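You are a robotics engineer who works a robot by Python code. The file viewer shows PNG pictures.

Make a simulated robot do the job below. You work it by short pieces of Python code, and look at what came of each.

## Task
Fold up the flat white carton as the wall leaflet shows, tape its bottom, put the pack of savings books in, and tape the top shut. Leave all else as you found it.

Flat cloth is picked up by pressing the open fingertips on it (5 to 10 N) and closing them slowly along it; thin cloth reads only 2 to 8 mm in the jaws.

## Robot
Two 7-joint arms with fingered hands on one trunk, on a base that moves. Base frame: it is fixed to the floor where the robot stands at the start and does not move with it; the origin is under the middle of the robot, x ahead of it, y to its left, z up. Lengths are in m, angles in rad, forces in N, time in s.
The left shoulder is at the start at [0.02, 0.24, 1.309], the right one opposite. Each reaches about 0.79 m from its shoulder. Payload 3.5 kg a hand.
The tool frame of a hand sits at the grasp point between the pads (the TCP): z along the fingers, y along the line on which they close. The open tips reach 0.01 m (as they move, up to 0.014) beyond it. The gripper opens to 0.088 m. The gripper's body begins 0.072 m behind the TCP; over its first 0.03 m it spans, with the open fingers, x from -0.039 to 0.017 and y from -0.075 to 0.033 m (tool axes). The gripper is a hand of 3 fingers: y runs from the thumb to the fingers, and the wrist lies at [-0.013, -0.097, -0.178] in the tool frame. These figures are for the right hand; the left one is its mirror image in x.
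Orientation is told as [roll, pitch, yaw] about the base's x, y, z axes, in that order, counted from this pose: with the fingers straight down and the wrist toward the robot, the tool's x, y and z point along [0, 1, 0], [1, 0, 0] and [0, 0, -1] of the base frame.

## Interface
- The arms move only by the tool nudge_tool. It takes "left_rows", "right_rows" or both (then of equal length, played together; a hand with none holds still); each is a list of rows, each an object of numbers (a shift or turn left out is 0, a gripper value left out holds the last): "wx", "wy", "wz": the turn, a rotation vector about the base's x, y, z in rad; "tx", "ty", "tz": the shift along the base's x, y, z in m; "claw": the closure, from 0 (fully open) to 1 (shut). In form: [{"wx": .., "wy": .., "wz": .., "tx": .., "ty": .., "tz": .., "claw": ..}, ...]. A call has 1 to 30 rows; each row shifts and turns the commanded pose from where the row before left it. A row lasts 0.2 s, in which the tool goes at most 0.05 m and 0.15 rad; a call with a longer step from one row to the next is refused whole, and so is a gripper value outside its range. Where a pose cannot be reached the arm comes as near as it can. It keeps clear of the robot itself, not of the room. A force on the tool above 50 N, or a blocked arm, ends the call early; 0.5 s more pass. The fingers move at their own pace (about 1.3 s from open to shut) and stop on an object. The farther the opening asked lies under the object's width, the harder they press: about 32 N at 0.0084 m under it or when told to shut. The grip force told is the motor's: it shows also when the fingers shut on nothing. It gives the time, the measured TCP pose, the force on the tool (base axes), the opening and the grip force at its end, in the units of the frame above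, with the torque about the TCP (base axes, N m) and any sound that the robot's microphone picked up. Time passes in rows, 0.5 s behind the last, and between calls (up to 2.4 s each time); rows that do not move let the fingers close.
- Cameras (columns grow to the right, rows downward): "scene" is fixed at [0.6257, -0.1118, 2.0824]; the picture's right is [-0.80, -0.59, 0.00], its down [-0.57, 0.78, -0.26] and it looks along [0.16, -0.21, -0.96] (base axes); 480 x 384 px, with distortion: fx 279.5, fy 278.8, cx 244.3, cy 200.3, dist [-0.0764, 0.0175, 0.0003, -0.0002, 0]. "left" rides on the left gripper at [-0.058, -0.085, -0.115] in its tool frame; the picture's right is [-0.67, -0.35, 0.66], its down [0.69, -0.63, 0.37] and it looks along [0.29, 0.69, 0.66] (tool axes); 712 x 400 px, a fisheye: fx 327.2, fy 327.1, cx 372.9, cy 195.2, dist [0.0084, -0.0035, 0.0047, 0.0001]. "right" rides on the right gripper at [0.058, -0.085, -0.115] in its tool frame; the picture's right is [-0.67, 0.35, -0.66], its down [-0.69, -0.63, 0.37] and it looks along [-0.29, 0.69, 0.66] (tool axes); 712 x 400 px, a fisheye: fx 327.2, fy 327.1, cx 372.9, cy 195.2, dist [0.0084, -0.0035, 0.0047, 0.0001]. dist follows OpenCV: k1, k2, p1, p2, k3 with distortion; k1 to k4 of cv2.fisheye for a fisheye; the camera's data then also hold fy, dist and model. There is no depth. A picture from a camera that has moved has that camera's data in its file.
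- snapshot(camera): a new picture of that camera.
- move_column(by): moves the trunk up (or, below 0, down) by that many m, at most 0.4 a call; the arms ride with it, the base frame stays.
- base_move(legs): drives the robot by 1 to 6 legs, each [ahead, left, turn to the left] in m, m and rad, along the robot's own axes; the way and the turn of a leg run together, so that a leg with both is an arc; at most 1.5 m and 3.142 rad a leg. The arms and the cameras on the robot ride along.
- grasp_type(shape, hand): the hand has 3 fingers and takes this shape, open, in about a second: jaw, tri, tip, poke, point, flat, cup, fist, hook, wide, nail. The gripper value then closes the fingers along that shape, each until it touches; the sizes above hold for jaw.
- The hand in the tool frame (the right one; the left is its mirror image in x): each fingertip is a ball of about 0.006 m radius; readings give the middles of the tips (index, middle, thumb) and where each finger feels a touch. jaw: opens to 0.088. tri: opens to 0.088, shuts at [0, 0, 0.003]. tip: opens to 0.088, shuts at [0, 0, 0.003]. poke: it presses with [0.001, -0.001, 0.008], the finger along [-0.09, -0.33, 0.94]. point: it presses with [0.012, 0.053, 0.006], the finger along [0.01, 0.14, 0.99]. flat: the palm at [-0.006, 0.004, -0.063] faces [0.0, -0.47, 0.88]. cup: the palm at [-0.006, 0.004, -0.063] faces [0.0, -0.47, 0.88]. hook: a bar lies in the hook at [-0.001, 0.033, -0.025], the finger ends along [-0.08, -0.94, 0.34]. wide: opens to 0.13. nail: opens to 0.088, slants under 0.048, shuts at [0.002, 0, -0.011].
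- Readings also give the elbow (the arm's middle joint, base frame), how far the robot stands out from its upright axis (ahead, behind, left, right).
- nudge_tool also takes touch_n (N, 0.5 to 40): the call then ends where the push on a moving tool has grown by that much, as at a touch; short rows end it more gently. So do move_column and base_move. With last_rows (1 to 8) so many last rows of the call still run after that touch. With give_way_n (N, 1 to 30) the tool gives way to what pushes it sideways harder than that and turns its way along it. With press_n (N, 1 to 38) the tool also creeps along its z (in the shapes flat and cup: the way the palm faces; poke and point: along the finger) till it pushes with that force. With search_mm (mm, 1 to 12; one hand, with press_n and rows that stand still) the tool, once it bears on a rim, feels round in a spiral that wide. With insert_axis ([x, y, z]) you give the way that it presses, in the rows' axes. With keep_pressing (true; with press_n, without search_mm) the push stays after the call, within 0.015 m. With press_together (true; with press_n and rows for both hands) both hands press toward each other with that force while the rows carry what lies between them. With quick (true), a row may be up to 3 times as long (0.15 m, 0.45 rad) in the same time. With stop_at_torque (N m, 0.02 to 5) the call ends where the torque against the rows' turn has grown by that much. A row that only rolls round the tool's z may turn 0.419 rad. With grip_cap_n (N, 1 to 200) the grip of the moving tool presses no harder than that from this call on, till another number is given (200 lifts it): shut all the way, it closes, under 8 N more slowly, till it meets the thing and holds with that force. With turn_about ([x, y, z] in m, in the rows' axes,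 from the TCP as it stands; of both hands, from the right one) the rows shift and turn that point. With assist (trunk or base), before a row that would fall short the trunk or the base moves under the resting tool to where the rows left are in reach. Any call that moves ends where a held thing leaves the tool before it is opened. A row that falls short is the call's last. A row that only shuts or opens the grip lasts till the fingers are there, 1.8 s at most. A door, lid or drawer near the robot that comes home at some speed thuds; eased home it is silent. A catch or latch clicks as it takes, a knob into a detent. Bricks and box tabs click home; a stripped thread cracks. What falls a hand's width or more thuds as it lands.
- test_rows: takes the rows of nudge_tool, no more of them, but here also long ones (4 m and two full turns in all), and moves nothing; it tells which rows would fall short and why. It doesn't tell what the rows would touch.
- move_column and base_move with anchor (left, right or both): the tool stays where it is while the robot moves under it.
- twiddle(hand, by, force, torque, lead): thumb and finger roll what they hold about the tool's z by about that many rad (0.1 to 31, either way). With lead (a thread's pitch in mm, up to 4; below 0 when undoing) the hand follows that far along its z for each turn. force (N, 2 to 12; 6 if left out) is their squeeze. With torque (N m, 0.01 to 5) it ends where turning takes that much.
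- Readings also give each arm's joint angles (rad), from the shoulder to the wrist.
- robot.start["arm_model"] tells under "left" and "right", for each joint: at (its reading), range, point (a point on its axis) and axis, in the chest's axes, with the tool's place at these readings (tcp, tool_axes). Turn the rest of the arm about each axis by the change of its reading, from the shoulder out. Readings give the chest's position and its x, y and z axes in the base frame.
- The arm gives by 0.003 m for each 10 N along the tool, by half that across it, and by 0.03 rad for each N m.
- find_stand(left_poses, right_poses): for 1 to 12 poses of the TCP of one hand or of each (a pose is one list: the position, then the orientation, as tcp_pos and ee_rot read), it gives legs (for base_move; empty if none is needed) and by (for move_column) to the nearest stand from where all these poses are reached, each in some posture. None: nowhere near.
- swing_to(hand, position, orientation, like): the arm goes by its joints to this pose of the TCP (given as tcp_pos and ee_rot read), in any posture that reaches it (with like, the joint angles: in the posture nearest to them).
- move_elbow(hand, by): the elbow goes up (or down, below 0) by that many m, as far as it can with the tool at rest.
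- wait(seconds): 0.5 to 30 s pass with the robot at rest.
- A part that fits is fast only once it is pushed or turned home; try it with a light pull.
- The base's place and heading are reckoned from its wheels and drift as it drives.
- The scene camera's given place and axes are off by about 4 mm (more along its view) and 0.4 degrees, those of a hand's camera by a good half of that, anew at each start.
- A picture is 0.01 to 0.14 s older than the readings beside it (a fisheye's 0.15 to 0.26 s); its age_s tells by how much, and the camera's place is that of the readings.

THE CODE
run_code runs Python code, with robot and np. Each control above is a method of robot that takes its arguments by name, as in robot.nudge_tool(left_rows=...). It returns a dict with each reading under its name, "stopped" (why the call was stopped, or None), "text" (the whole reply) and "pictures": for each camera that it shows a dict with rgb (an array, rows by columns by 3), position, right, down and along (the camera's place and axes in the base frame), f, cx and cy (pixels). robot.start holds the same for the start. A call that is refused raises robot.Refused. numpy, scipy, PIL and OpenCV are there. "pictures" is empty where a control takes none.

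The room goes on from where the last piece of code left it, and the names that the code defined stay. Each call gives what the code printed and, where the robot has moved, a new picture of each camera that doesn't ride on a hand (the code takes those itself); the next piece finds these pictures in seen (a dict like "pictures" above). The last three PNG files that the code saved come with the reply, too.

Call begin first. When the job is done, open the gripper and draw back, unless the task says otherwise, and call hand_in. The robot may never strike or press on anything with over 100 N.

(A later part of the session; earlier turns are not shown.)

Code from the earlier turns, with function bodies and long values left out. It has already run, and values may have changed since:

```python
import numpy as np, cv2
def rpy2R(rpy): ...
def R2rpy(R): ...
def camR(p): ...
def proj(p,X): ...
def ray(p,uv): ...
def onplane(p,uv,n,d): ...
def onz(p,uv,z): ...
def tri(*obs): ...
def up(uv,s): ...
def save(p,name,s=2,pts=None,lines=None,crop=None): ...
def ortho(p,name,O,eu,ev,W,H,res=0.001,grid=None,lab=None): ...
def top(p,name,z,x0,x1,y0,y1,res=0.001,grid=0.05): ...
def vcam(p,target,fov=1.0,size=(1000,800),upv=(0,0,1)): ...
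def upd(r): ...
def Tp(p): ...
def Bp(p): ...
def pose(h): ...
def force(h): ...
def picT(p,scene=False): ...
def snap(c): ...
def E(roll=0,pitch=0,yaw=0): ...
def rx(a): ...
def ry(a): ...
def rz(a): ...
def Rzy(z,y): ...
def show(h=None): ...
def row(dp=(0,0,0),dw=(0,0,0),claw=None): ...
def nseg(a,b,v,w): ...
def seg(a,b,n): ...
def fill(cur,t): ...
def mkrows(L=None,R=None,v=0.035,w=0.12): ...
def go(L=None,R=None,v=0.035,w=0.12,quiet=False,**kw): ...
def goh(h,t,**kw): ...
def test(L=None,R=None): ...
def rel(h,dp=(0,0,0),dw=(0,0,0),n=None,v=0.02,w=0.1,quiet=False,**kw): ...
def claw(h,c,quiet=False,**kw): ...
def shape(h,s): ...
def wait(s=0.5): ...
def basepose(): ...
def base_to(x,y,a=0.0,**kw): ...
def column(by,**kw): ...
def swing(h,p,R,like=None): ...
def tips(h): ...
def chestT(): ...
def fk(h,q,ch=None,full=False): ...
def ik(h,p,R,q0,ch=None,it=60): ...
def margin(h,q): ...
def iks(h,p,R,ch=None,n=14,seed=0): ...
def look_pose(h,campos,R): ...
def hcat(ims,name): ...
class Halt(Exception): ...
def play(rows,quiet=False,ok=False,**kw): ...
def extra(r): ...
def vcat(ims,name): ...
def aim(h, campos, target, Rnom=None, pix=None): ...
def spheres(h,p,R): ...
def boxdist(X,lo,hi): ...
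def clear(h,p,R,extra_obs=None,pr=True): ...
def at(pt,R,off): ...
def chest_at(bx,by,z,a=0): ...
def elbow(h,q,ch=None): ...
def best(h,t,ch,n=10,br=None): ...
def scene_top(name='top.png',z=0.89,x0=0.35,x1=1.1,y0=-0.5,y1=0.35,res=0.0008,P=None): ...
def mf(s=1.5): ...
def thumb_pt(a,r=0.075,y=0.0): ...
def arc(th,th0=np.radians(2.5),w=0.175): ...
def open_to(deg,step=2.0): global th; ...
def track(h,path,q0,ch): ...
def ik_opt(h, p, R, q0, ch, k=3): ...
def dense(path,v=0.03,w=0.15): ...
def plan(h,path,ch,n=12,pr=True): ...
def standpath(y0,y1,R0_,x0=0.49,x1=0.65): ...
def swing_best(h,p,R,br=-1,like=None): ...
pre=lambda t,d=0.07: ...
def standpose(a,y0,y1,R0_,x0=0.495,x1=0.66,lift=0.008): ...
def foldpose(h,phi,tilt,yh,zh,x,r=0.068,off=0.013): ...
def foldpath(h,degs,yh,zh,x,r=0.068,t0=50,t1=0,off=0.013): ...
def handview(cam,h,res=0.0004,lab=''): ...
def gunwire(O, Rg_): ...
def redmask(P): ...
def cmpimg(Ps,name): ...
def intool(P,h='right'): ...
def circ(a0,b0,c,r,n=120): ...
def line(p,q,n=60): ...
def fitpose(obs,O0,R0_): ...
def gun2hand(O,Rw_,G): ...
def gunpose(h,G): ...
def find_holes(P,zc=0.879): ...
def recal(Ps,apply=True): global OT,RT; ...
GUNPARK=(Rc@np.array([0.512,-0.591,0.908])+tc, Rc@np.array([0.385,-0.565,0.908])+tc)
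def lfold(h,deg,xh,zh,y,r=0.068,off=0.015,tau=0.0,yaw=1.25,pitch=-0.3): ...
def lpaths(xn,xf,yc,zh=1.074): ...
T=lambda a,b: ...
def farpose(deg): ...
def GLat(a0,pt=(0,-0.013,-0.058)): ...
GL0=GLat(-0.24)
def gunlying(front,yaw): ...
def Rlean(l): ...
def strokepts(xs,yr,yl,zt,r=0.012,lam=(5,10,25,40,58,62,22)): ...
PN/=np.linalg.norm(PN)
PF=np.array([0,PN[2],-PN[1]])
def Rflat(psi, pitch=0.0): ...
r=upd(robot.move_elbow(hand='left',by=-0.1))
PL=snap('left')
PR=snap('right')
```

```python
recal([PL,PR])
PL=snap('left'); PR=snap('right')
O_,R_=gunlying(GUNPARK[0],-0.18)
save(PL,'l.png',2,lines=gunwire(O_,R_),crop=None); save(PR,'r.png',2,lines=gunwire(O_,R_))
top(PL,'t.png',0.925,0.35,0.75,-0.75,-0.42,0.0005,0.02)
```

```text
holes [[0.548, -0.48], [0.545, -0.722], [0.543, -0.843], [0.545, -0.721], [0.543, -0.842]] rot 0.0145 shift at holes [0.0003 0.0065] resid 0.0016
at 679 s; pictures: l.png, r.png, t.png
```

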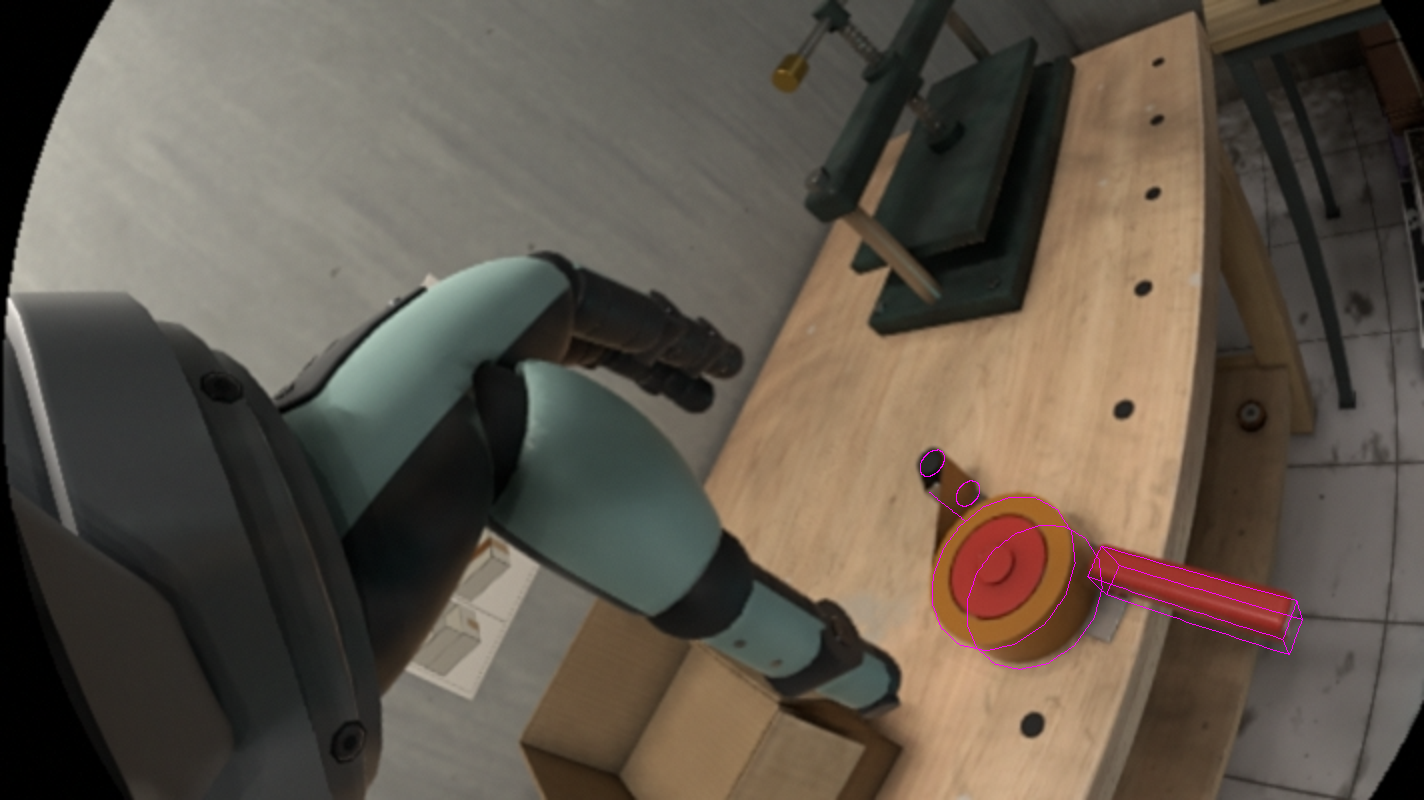

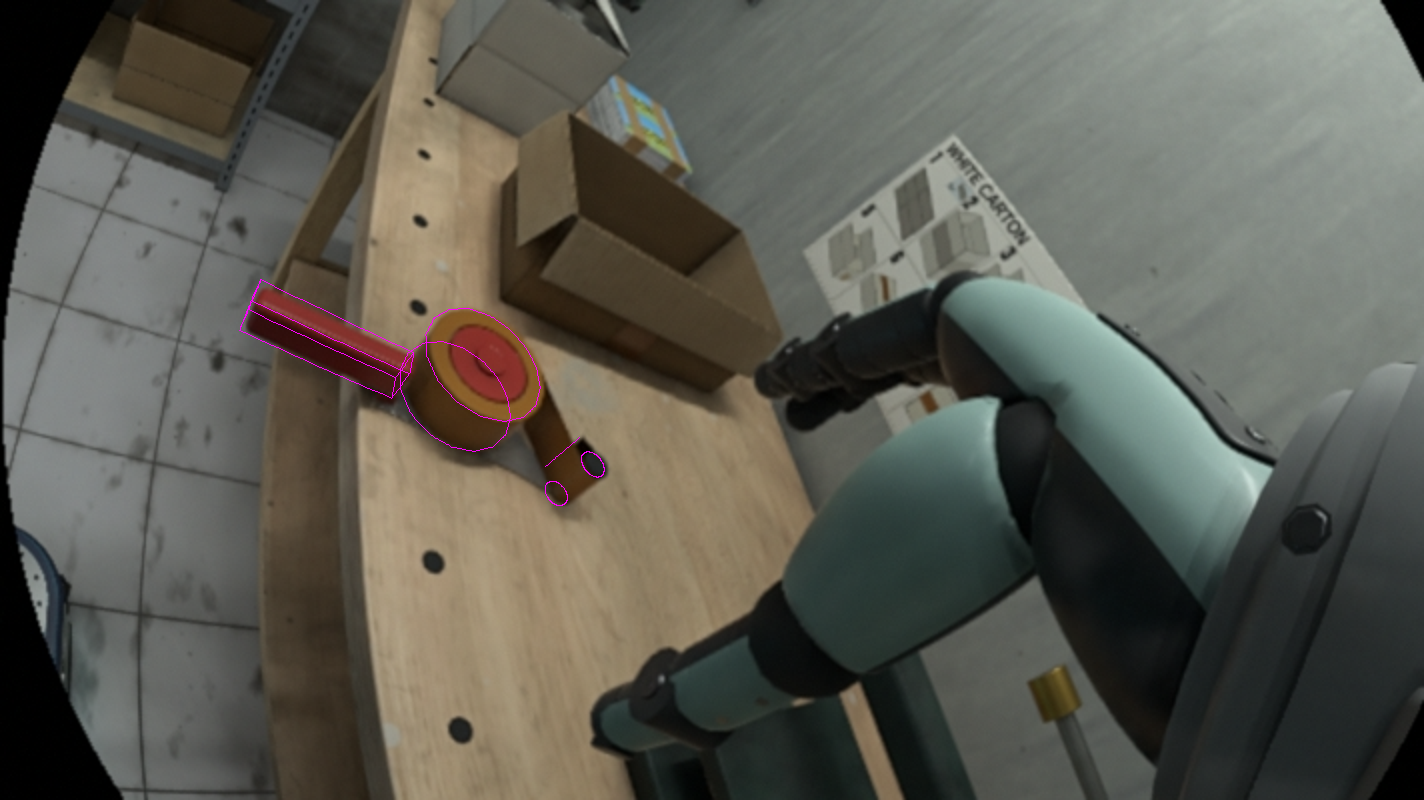

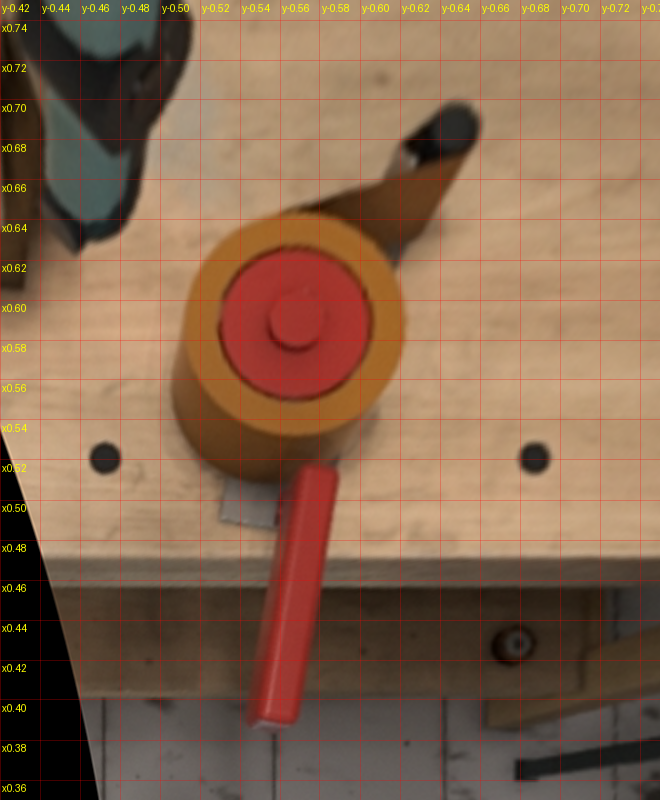

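```python
O_,R_=gunlying([0.517,-0.580,0.908],-0.18)
Rg=rz(-0.18)@ry(-0.5)@E(0,0,np.pi/2)
pg=O_+R_@[-0.272,0.0335,0.0]
pre=(pg-Rg[:,2]*0.07,Rg)
plan('right',[pose('right'),pre,(pg,Rg),(pg+[-0.03,0,0],Rg)],chest_at(0,-0.68,1.33),n=4)
clear('right',pg,Rg)
go(L=(np.array([0.45,-0.36,1.22]),pose('left')[1]),R=pre,v=0.035)
claw('right',0.35,quiet=True)
PL=snap('left'); PR=snap('right')
save(PR,'r.png',2,lines=gunwire(O_,R_),pts=[pg])
```

```text
right 0.38 [ 0.6   0.82 -0.22  2.07  1.67 -1.5   0.4 ] -> [ 0.87  0.21 -1.45  1.52  0.47 -0.99  0.53] elb [ 0.2  -1.12  1.18] [ 0.26 -0.92  1.14]
right 0.23 [ 2.12  1.28 -2.34  2.09  0.55  0.03  1.31] -> [ 0.86  0.21 -1.44  1.52  0.47 -0.99  0.52] elb [ 0.2  -1.12  1.51] [ 0.25 -0.92  1.14]
clear right [(0.126, 'table', 'knuckle'), (0.224, 'brown', 'knuckle'), (0.319, 'green', 'wrist')]
left p [ 0.4486 -0.36    1.2223] rpy [-0.004 -0.302 -0.706] F [-0.  -0.4  0.3] M [0.01 0.   0.03] w 0.0816 g 0.0 jaw q [ 0.48  0.6   0.44  1.97  1.95 -2.18  0.4 ]
right p [ 0.3805 -0.554   0.9687] rpy [-0.503 -0.002  1.393] F [ 0.4 -0.   0.2] M [-0.03 -0.02 -0.02] w 0.0817 g 0.0 jaw q [ 0.61  0.11 -1.07  1.67  0.56 -1.29  0.17]
at 687 s; pictures: scene, r.png
```

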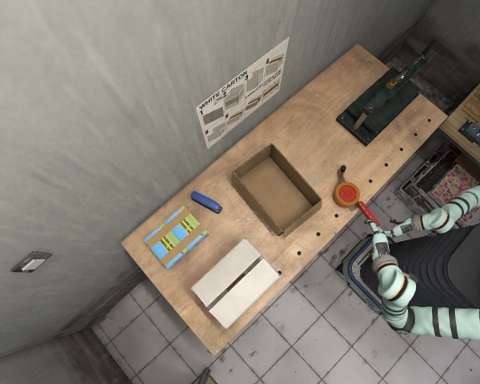

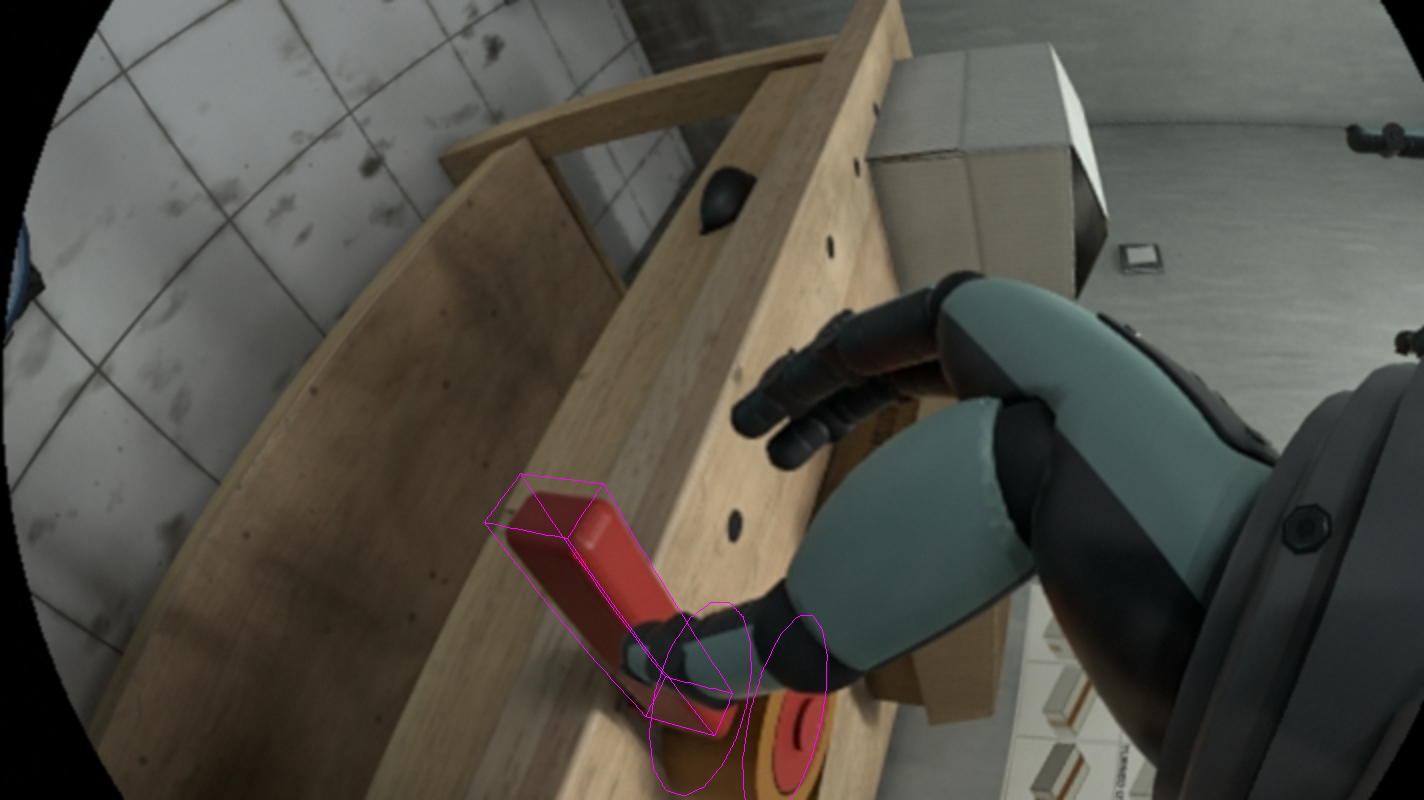

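```python
go(R=(pg+[0.002,-0.001,0.002],Rg),v=0.015,touch_n=3)
claw('right',1.0,grip_cap_n=20)
rel('right',(-0.028,0.004,0),v=0.008)
claw('right',0.3,quiet=True)
go(R=(pose('right')[0]-Rg[:,2]*0.07,Rg),v=0.025,quiet=True)
vp=aim('right',[0.47,-0.80,1.03],[0.44,-0.56,0.9],Rnom=E(0,-0.5,1.2),pix=(200,200))
print(np.round(vp[0],3),R2rpy(vp[1])); clear('right',*vp)
```

```text
right p [ 0.4145 -0.5627  0.9095] rpy [-0.497  0.008  1.393] F [ 0.2  0.8 -0.7] M [0.01 0.02 0.  ] w 0.0581 g 0.1 jaw q [ 0.64  0.1  -1.1   1.42  0.51 -1.01  0.07]
   >> left_mean force: [0.16, 0.09, 0.06] | right_mean force: [0.17, 0.28, 0.08] | right_touch: [[0.0107, 0.0092, 0.0041], [-0.0091, 0.0084, 0.0016], [0.0016, -0.0125, 0.0022]]
right p [ 0.4154 -0.562   0.9113] rpy [-0.499  0.004  1.392] F [ 1.8 -0.8  2.9] M [ 0.07 -0.05 -0.15] w 0.0152 g 19.8 jaw q [ 0.65  0.1  -1.1   1.42  0.51 -1.01  0.07]
   >> right_touch: [[0.0047, 0.0089, 0.0043], [-0.0095, 0.0099, 0.0032], [-0.0005, -0.0134, 0.0022]]
right p [ 0.3861 -0.5588  0.9119] rpy [-0.497  0.004  1.391] F [0.1 0.2 0.2] M [0.03 0.02 0.1 ] w 0.0137 g 20.0 jaw q [ 0.58  0.1  -1.12  1.51  0.46 -1.08  0.11]
[ 0.529 -0.669  0.974] [ 0.2415 -0.5985  1.351 ]
clear right [(0.058, 'green', 'wrist'), (0.116, 'table', 'thumbbase'), (0.202, 'brown', 'knuckle')]
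at 699 s; pictures: scene
```

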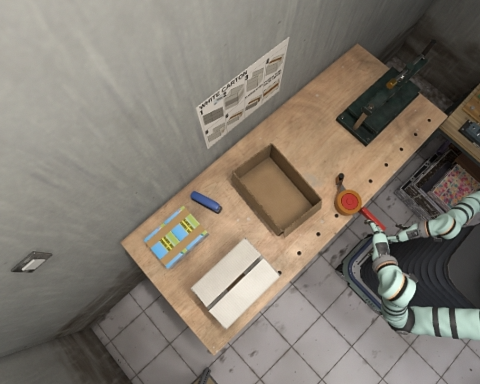

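```python
vp=aim('right',[0.40,-0.95,1.10],[0.46,-0.56,0.9],Rnom=E(0,-0.5,1.2),pix=(200,200))
print(np.round(vp[0],3),R2rpy(vp[1])); clear('right',*vp)
go(R=[(np.array([0.40,-0.65,1.06]),pose('right')[1]),vp],v=0.035)
PL=snap('left'); PR=snap('right')
O_,R_=gunlying([0.489,-0.576,0.908],-0.18)
save(PL,'l.png',2,lines=gunwire(O_,R_)); save(PR,'r.png',2,lines=gunwire(O_,R_))
top(PL,'t.png',0.925,0.33,0.73,-0.75,-0.42,0.0005,0.02)
```

```text
[ 0.491 -0.833  1.057] [ 0.0891 -0.6569  1.2339]
clear right [(0.146, 'green', 'wrist'), (0.198, 'table', 'thumbbase'), (0.391, 'brown', 'knuckle')]
right p [ 0.4906 -0.8337  1.0594] rpy [ 0.089 -0.661  1.238] F [ 0.   0.7 -0.8] M [ 0.01 -0.01  0.01] w 0.0643 g 0.0 jaw q [ 0.47  0.64 -0.32  1.41  2.29 -1.26 -0.87]
at 705 s; pictures: scene, l.png, r.png, t.png
```

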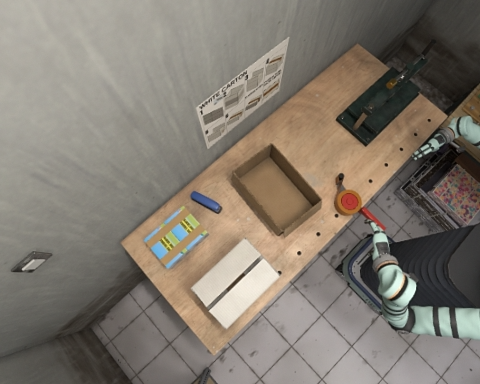

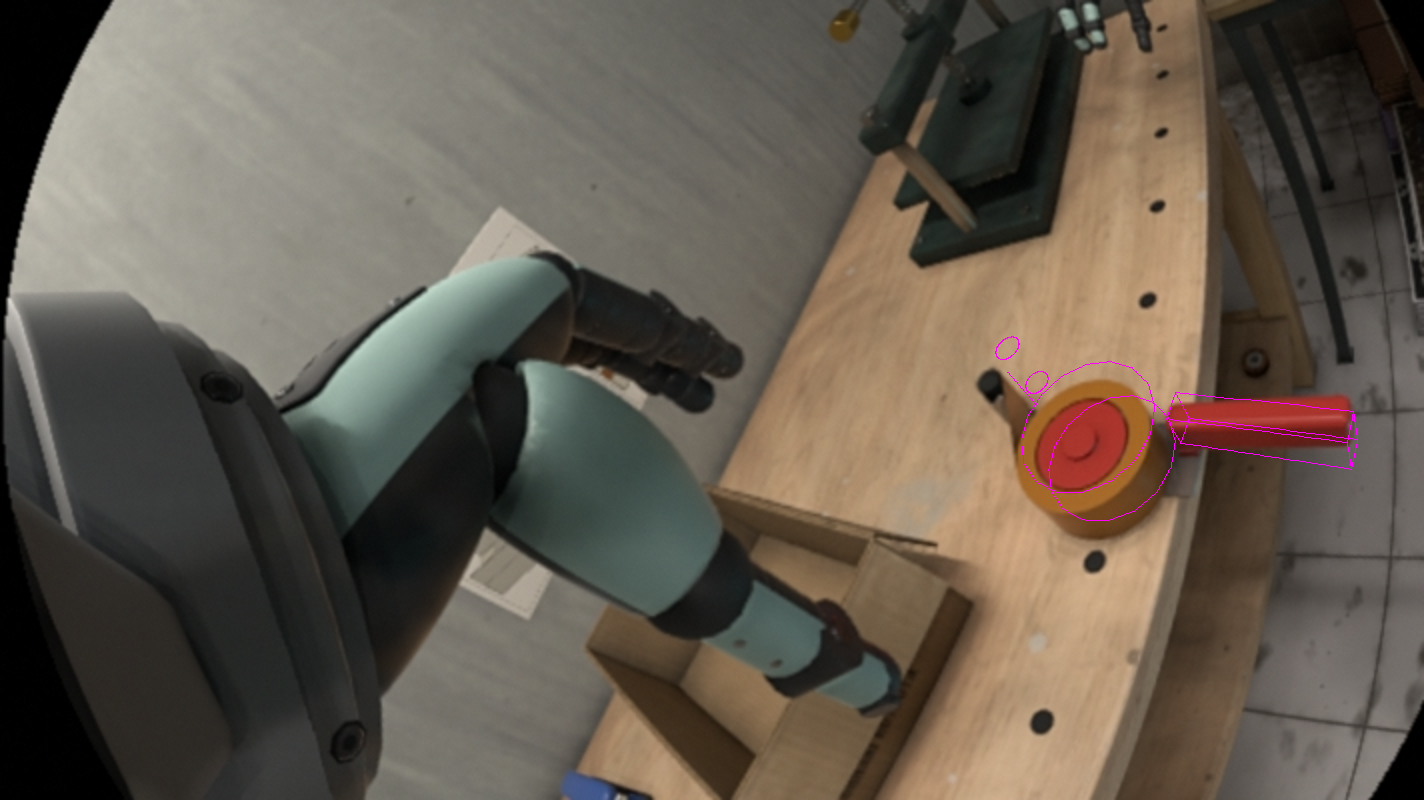

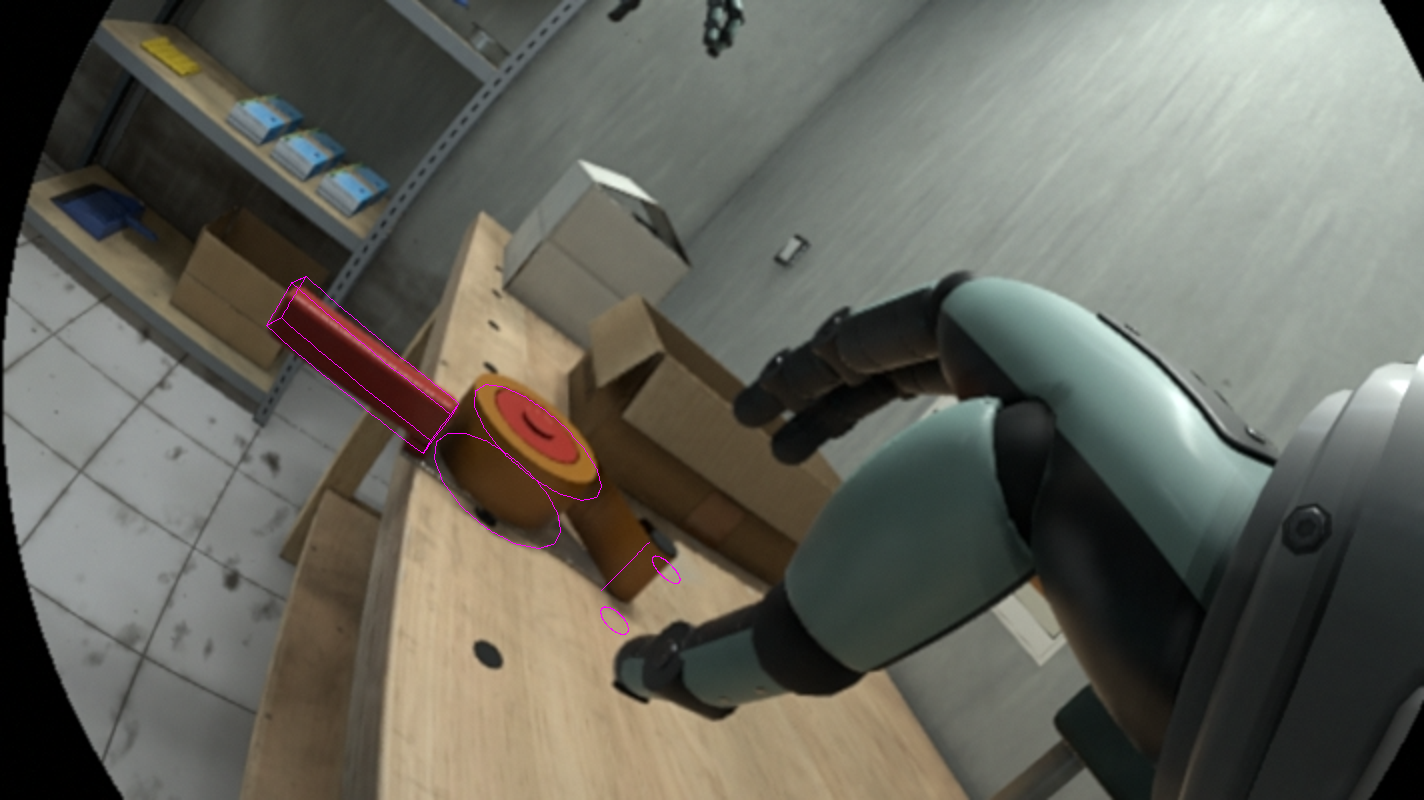

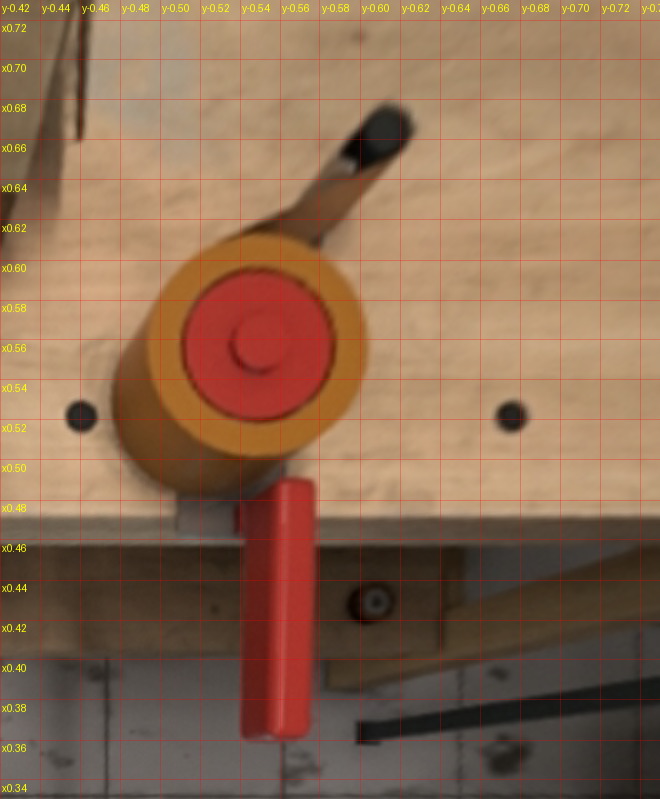

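```python
O_,R_=gunlying([0.490,-0.568,0.908],-0.022)
pk=gun2hand(O_,R_,GL0); print(np.round(pk[0],3),R2rpy(pk[1]))
pre=(pk[0]-pk[1][:,2]*0.11,pk[1])
ch=chest_at(0,-0.68,1.33)
res=plan('left',[pre,pk,(pk[0]+[-0.03,0,0.2],pk[1])],ch,n=8)
mid=(np.array([0.45,-0.45,1.10]),pk[1])
plan('left',[pose('left'),mid,pre],ch,n=3)
test(L=[mid,pre,pk])
```

```text
[ 0.436 -0.538  0.86 ] [ 0.0648 -0.406   0.8156]
left 0.3 [ 0.26 -0.07 -0.72  1.6  -0.16 -2.26  2.16] -> [ 0.25 -0.11 -0.6   1.94 -0.19 -2.38  1.86] elb [ 0.11 -0.48  1.05] [ 0.1  -0.49  1.05]
left 0.16 [ 1.69  0.03 -2.31  1.6  -2.49  1.86 -0.85] -> [ 1.95  0.25 -2.25  1.95 -2.45  1.87 -0.84] elb [ 0.32 -0.55  1.34] [ 0.32 -0.51  1.43]
left 0.03 [ 1.21  0.3  -1.77  1.62  2.57  2.74 -1.81] -> [ 0.15 -0.25 -0.51  1.93  1.21  2.11 -2.97] elb [ 0.31 -0.44  1.22] [ 0.08 -0.53  1.05]
left 0.17 [ 0.33  1.13  0.1   1.95  1.93 -1.4   0.17] -> [ 0.26 -0.06 -0.73  1.6  -0.14 -2.27  2.18] elb [ 0.11 -0.17  1.22] [ 0.11 -0.48  1.05]
TEST 8 every row is in reach
left fingertips at the last pose, as now bent (base frame): [[0.362, -0.604, 0.877], [0.355, -0.592, 0.876], [0.283, -0.651, 0.839]]
at 707 s; pictures: scene
```

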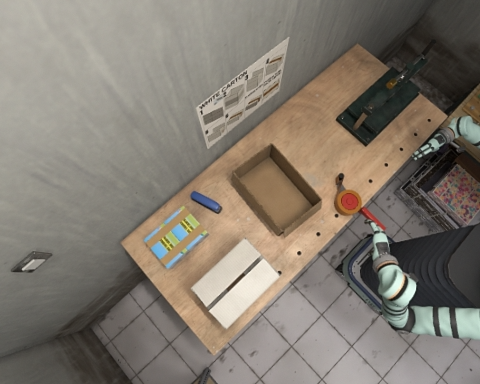

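```python
GLj=GLat(-0.24,(0,0.002,-0.040))
pk=gun2hand(O_,R_,GLj); pre=(pk[0]-pk[1][:,2]*0.09,pk[1]); print(np.round(pk[0],3))
claw('left',0.0,quiet=True,grip_cap_n=200)
go(L=[mid,pre],v=0.03)
PL=snap('left'); PR=snap('right')
save(PL,'l.png',2,lines=gunwire(O_,R_)); save(PR,'r.png',2,lines=gunwire(O_,R_))
```

```text
[ 0.423 -0.554  0.871]
left p [ 0.4048 -0.5869  0.9508] rpy [ 0.069 -0.404  0.814] F [-0.2 -0.6 -0.2] M [-0.   -0.03 -0.01] w 0.0816 g 0.0 jaw q [ 0.29 -0.03 -0.81  1.58 -0.01 -2.37  2.31]
at 714 s; pictures: scene, l.png, r.png
```

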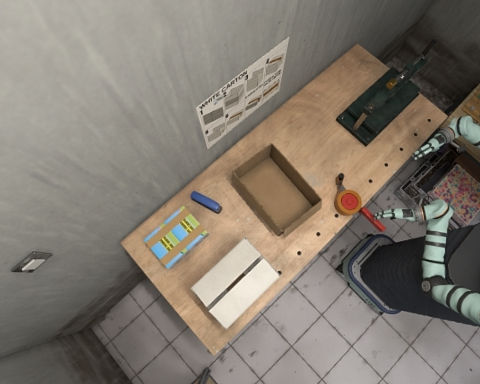

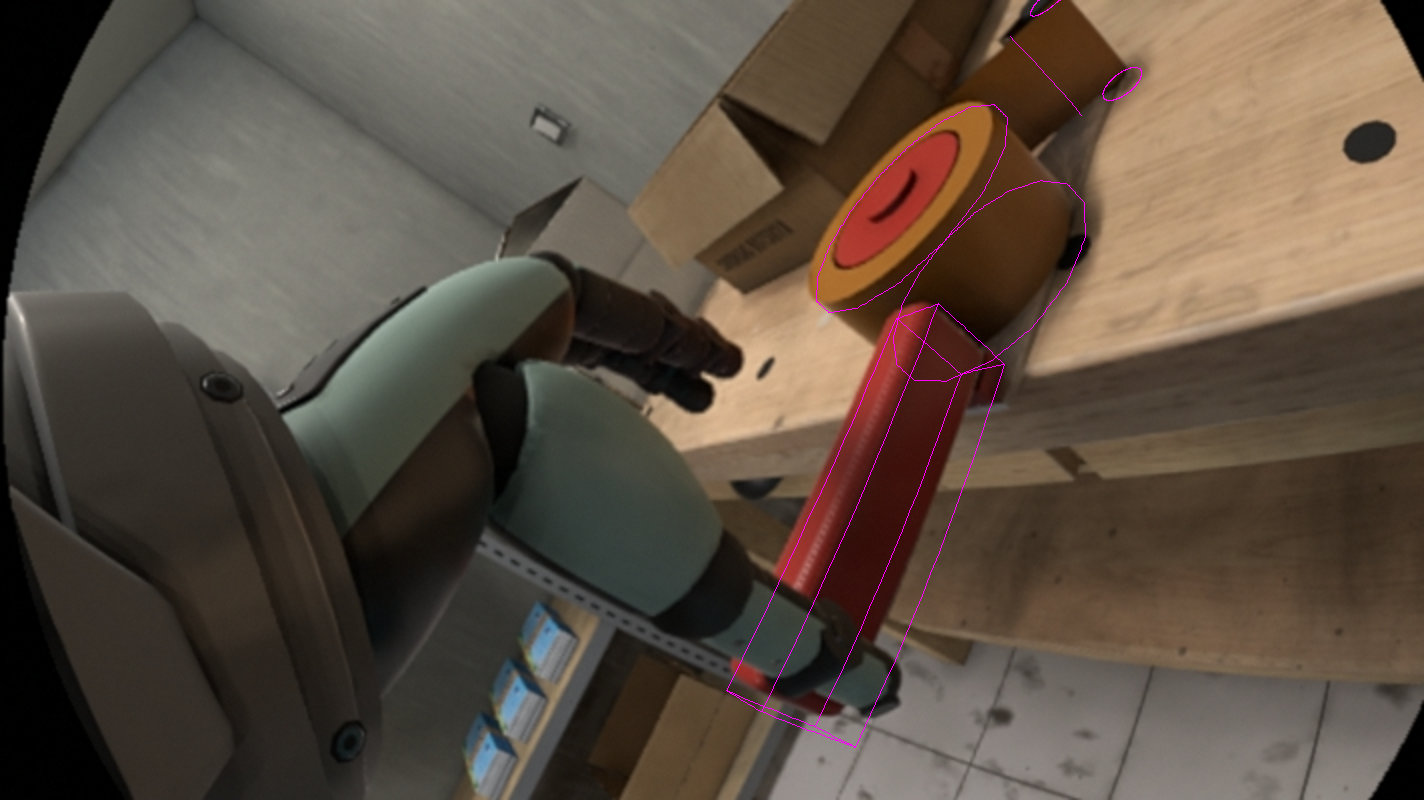

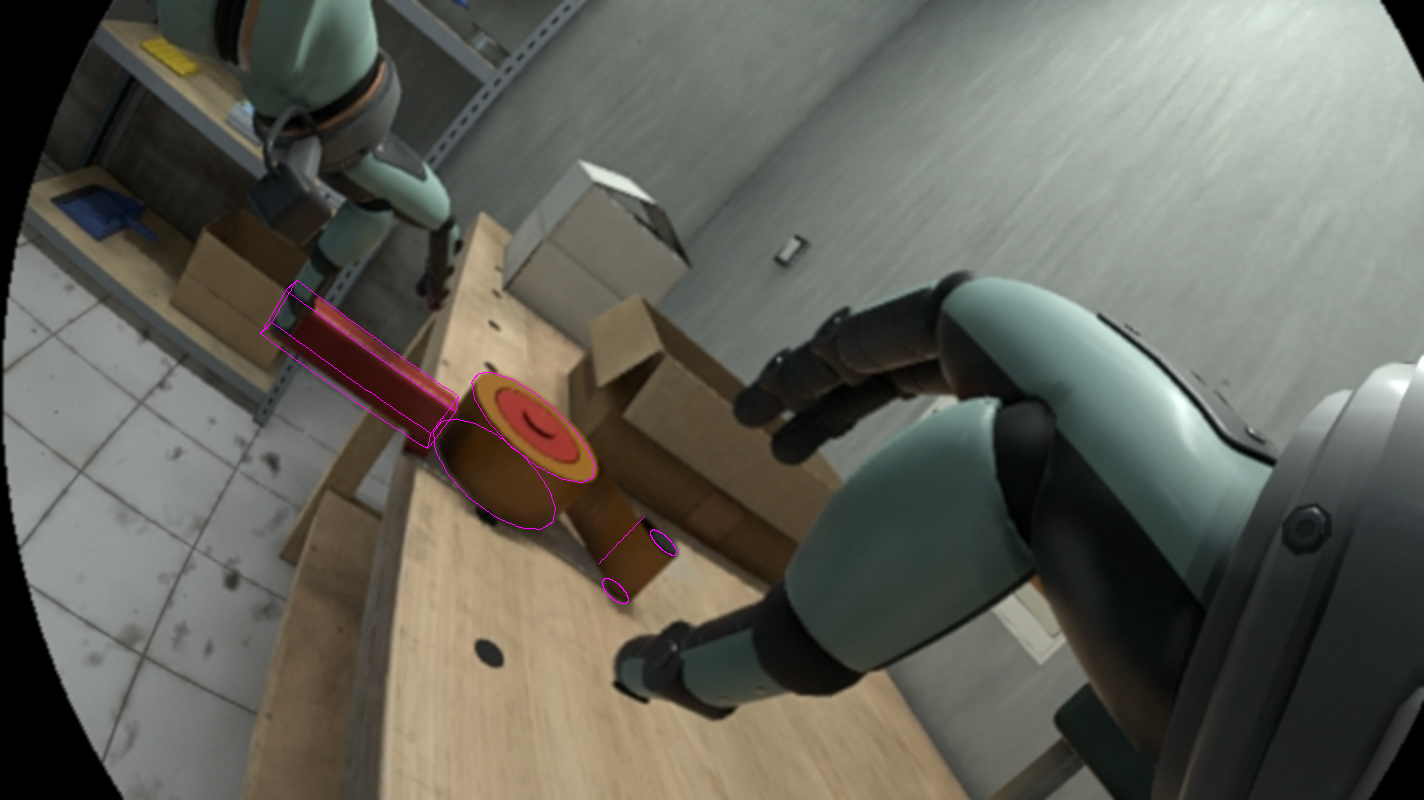

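```python
O_,R_=gunlying([0.490,-0.565,0.908],-0.022)
pk=gun2hand(O_,R_,GLj)
go(L=pk,v=0.006,touch_n=2.0)
print(pose('left')[0]-pk[0])
PL=snap('left'); PR=snap('right')
save(PL,'l.png',2,lines=gunwire(O_,R_)); save(PR,'r.png',2,lines=gunwire(O_,R_))
```

```text
>> stopped in row 15 (left hand): the force on the tool changed by as much as was asked; the commanded pose now lies on the row's line, as far along as the tool got
left p [ 0.4194 -0.5554  0.882 ] rpy [ 0.069 -0.404  0.814] F [ 1.4 -0.1  0.1] M [ 0.   -0.01  0.02] w 0.0816 g 0.1 jaw q [ 0.32  0.07 -0.86  1.38 -0.01 -2.15  2.4 ]
[-0.0035 -0.0039  0.0115]
at 721 s; pictures: scene, l.png, r.png
```

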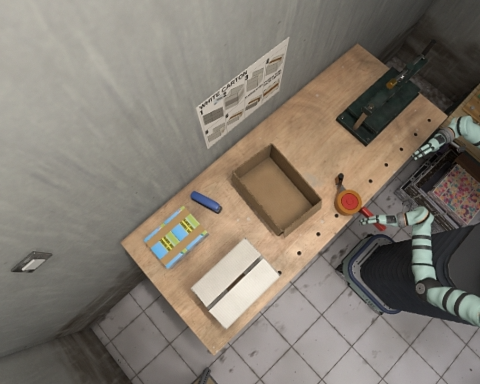

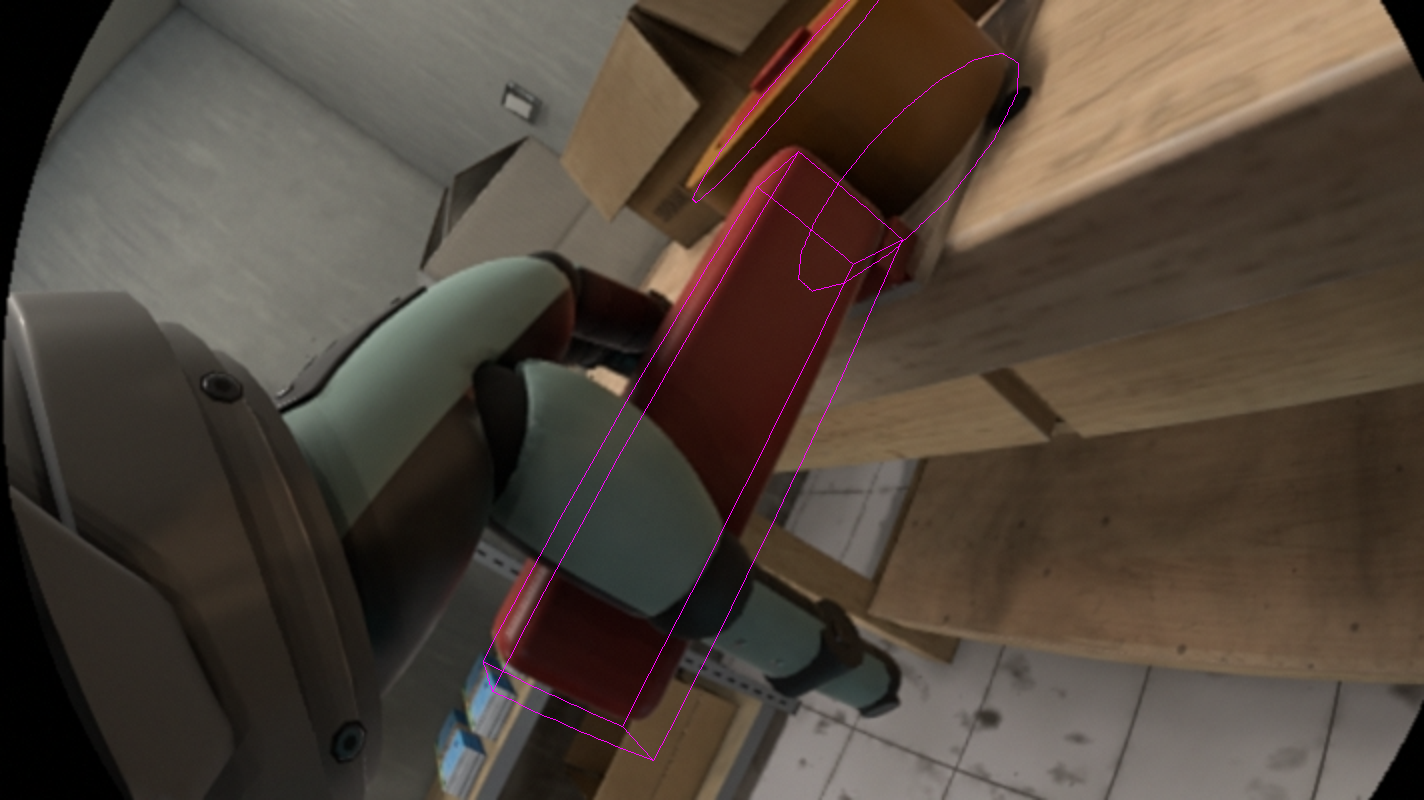

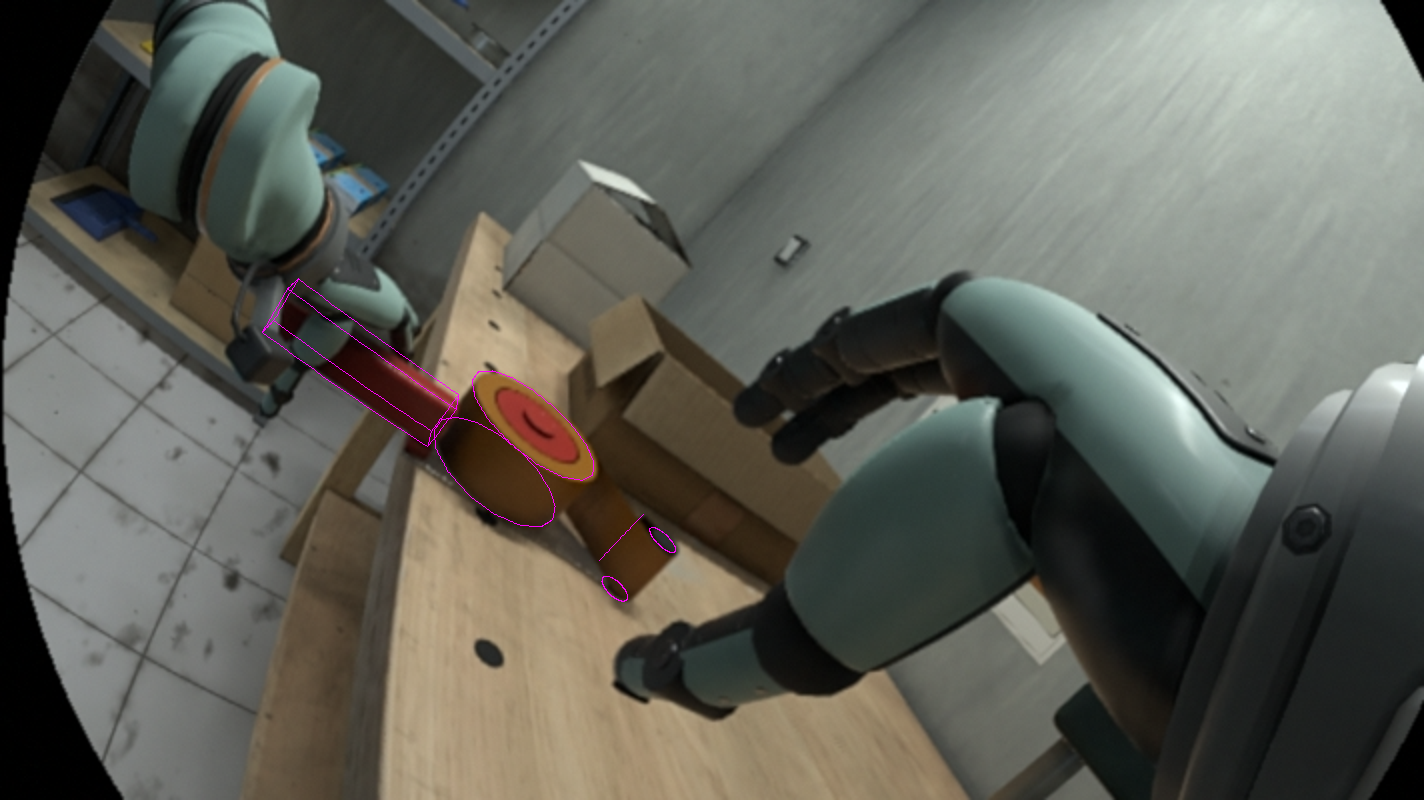

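```python
go(L=pk,v=0.004,touch_n=3.0)
print(pose('left')[0]-pk[0])
PLa=snap('left'); save(PLa,'l0.png',2,lines=gunwire(O_,R_))
claw('left',1.0,grip_cap_n=200)
PLb=snap('left'); save(PLb,'l1.png',2,lines=gunwire(O_,R_))
```

```text
>> left_touch: [[-0.0114, 0.0252, -0.0497], -, [0.0032, -0.03, -0.0408]] | stopped in row 4 (left hand): the force on the tool changed by as much as was asked; the commanded pose now lies on the row's line, as far along as the tool got
left p [ 0.4241 -0.5523  0.8704] rpy [ 0.057 -0.403  0.818] F [-0.3  1.2  2.2] M [-0.07 -0.03  0.03] w 0.0881 g 0.0 jaw q [ 0.33  0.07 -0.86  1.34 -0.02 -2.1   2.41]
[ 0.0011 -0.0009 -0.0001]
   >> left_mean force: [-0.31, 0.81, 1.57] | left_touch: [[-0.0119, 0.0231, -0.0499], -, -] | right_mean force: [0.02, -0.14, -0.45]
left p [ 0.4242 -0.5523  0.8703] rpy [ 0.061 -0.404  0.818] F [-0.4  1.2  1.6] M [-0.04  0.    0.01] w 0.0718 g 0.0 jaw q [ 0.33  0.07 -0.86  1.34 -0.02 -2.1   2.41]
at 725 s; pictures: scene, l0.png, l1.png
```

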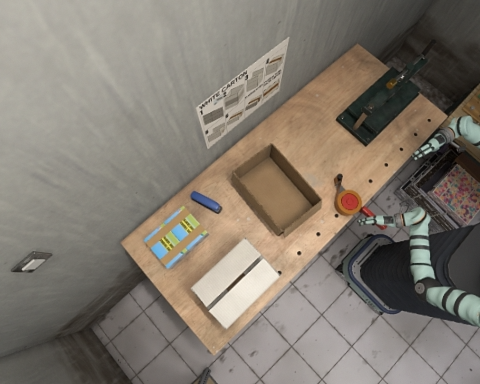

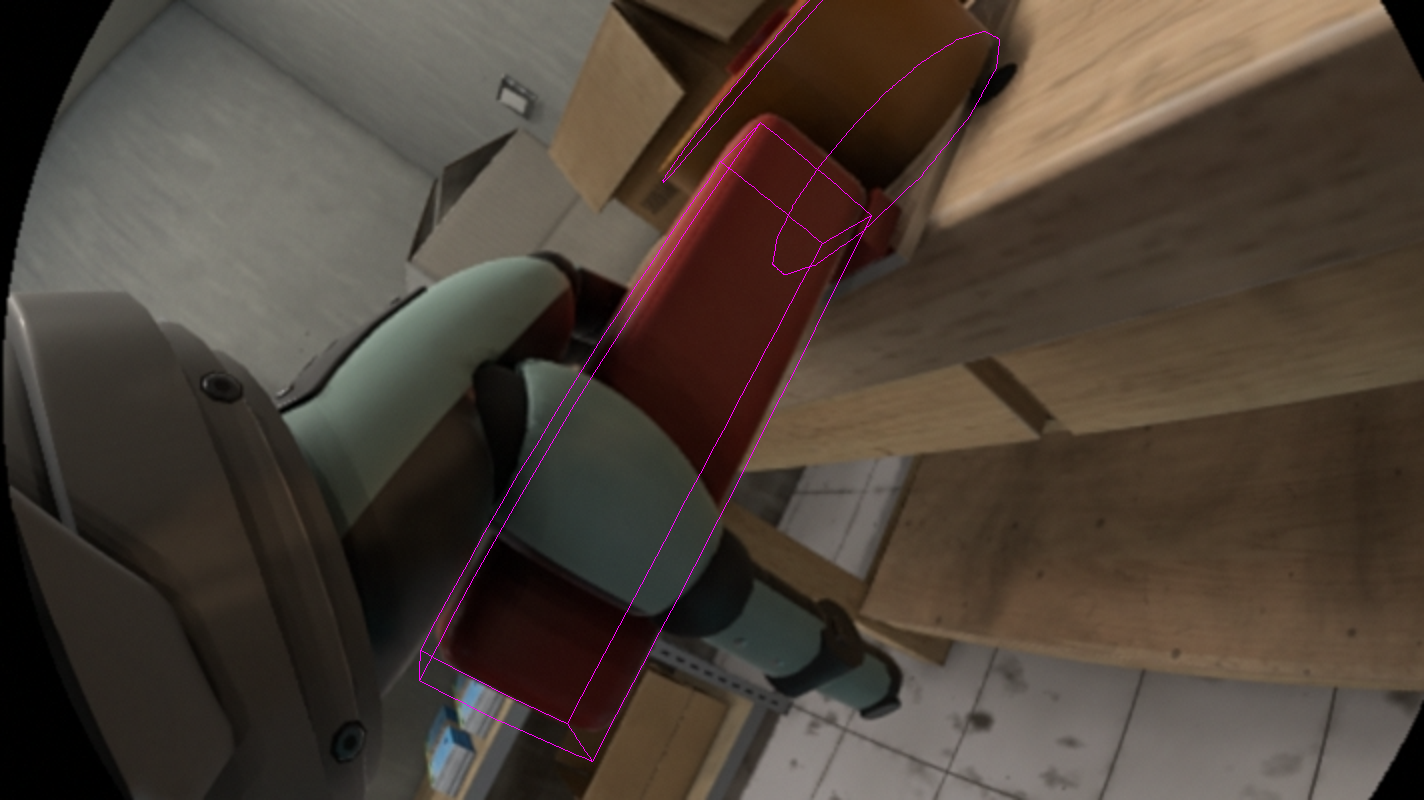

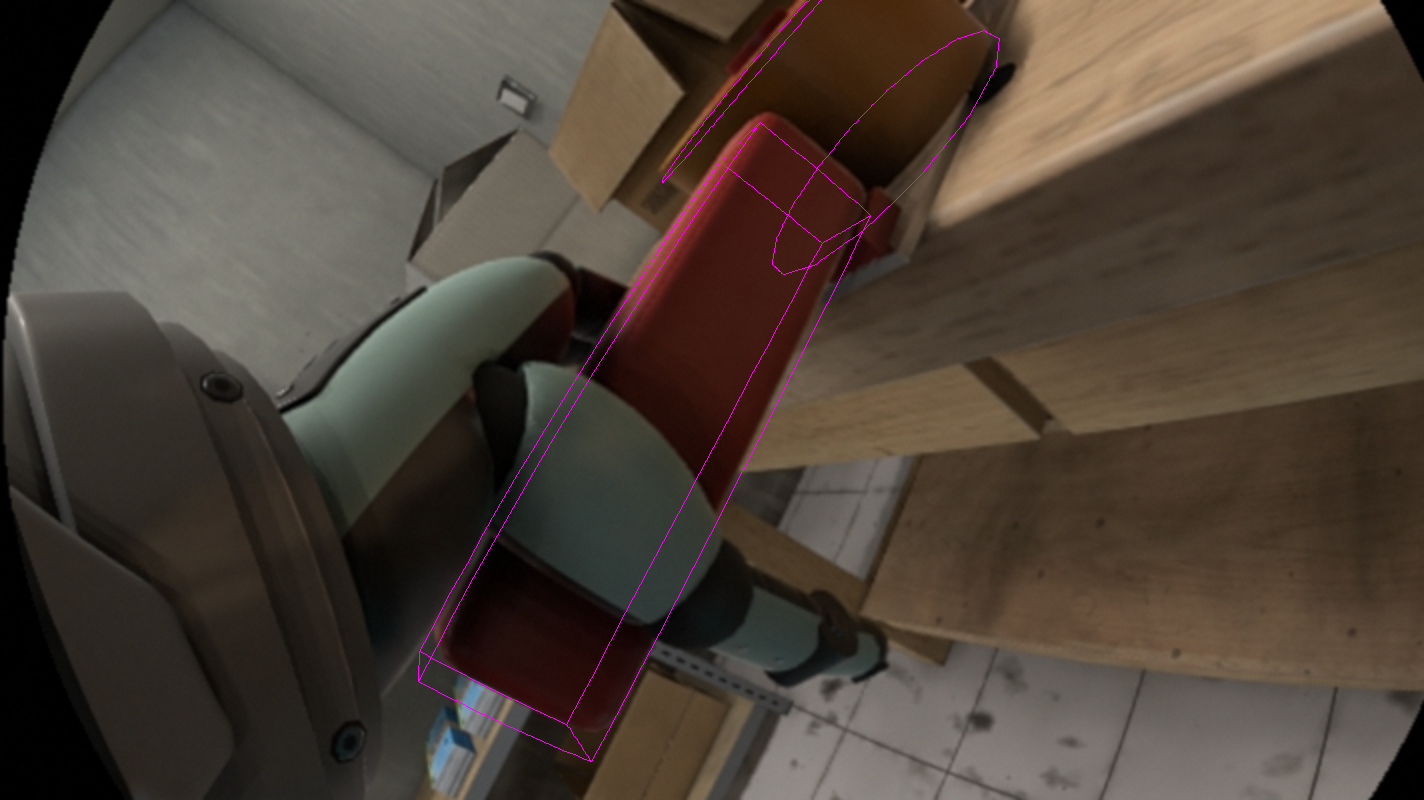

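```python
r=wait(1.5); show(); print(robot.wait(seconds=0.5)['text'][:1500])
PLb=snap('left'); save(PLb,'l1.png',2,lines=gunwire(O_,R_))
```

```text
>> left_mean force: [-0.21, 0.43, 1.21] | left_touch: [[-0.0117, 0.0251, -0.0496], -, [0.0034, -0.0325, -0.0365]] | right_mean force: [0.11, 0.03, 0.05]
left p [ 0.4242 -0.5524  0.8704] rpy [ 0.061 -0.404  0.818] F [-0.5  0.7  0.8] M [-0.07 -0.03  0.08] w 0.0545 g 0.0 jaw q [ 0.33  0.07 -0.86  1.33 -0.02 -2.1   2.41]
right p [ 0.4912 -0.835   1.057 ] rpy [ 0.09  -0.662  1.238] F [0.5 0.  0.8] M [0. 0. 0.] w 0.0643 g 0.1 jaw q [ 0.47  0.64 -0.32  1.42  2.29 -1.26 -0.87]
t: 726.8
left_tcp_pos: [0.3052, -0.6348, 0.8704]
left_ee_rot: [0.061, -0.404, 0.59]
left_force: [0.1, -0.3, 1.6]
left_mean force: [0.03, 0.49, 1.36]
left_moment: [-0.07, -0.03, 0.02]
left_width: 0.0502
left_grip_force: 0.0
left_shape: jaw
left_fingertips: [[-0.0054, 0.0491, 0.0026], [0.0084, 0.0108, 0.0026], [-0.0009, -0.0333, 0.0028]]
left_touch: [[-0.0129, 0.0243, -0.0505], -, [0.003, -0.032, -0.0367]]
left_joint angles: [0.332, 0.073, -0.864, 1.333, -0.023, -2.101, 2.41]
left_elbow: [0.0415, -0.4677, 1.0513]
right_tcp_pos: [0.3066, -0.9252, 1.057]
right_ee_rot: [0.09, -0.662, 1.01]
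right_force: [-0.1, -0.1, 0.5]
right_mean force: [0.51, 0.13, -0.37]
right_moment: [0.01, 0.01, 0.02]
right_width: 0.0643
right_grip_force: 0.1
right_shape: jaw
right_fingertips: [[0.0057, 0.0369, 0.0037], [-0.009, 0.0357, 0.0035], [-0.0005, -0.0377, 0.0034]]
right_joint angles: [0.471, 0.641, -0.321, 1.415, 2.293, -1.264, -0.866]
right_elbow: [-0.0545, -1.0951, 1.1278]
trunk travel left (down, up): [-0.406, 0.049]
robot x, y, heading: [-0.1376, -0.6686, -0.228]
stands out: [0.518, 0.257, 0.307, 0.474]
chest position: [-0.1605, -0.6626, 1.3312]
chest axes: [[0.9742, -0.2253, -0.0089], [0.2253, 0.9743, 0.0009], [0.0085, -0.0029, 1.0]]
at 727 s; pictures: scene, l1.png
```

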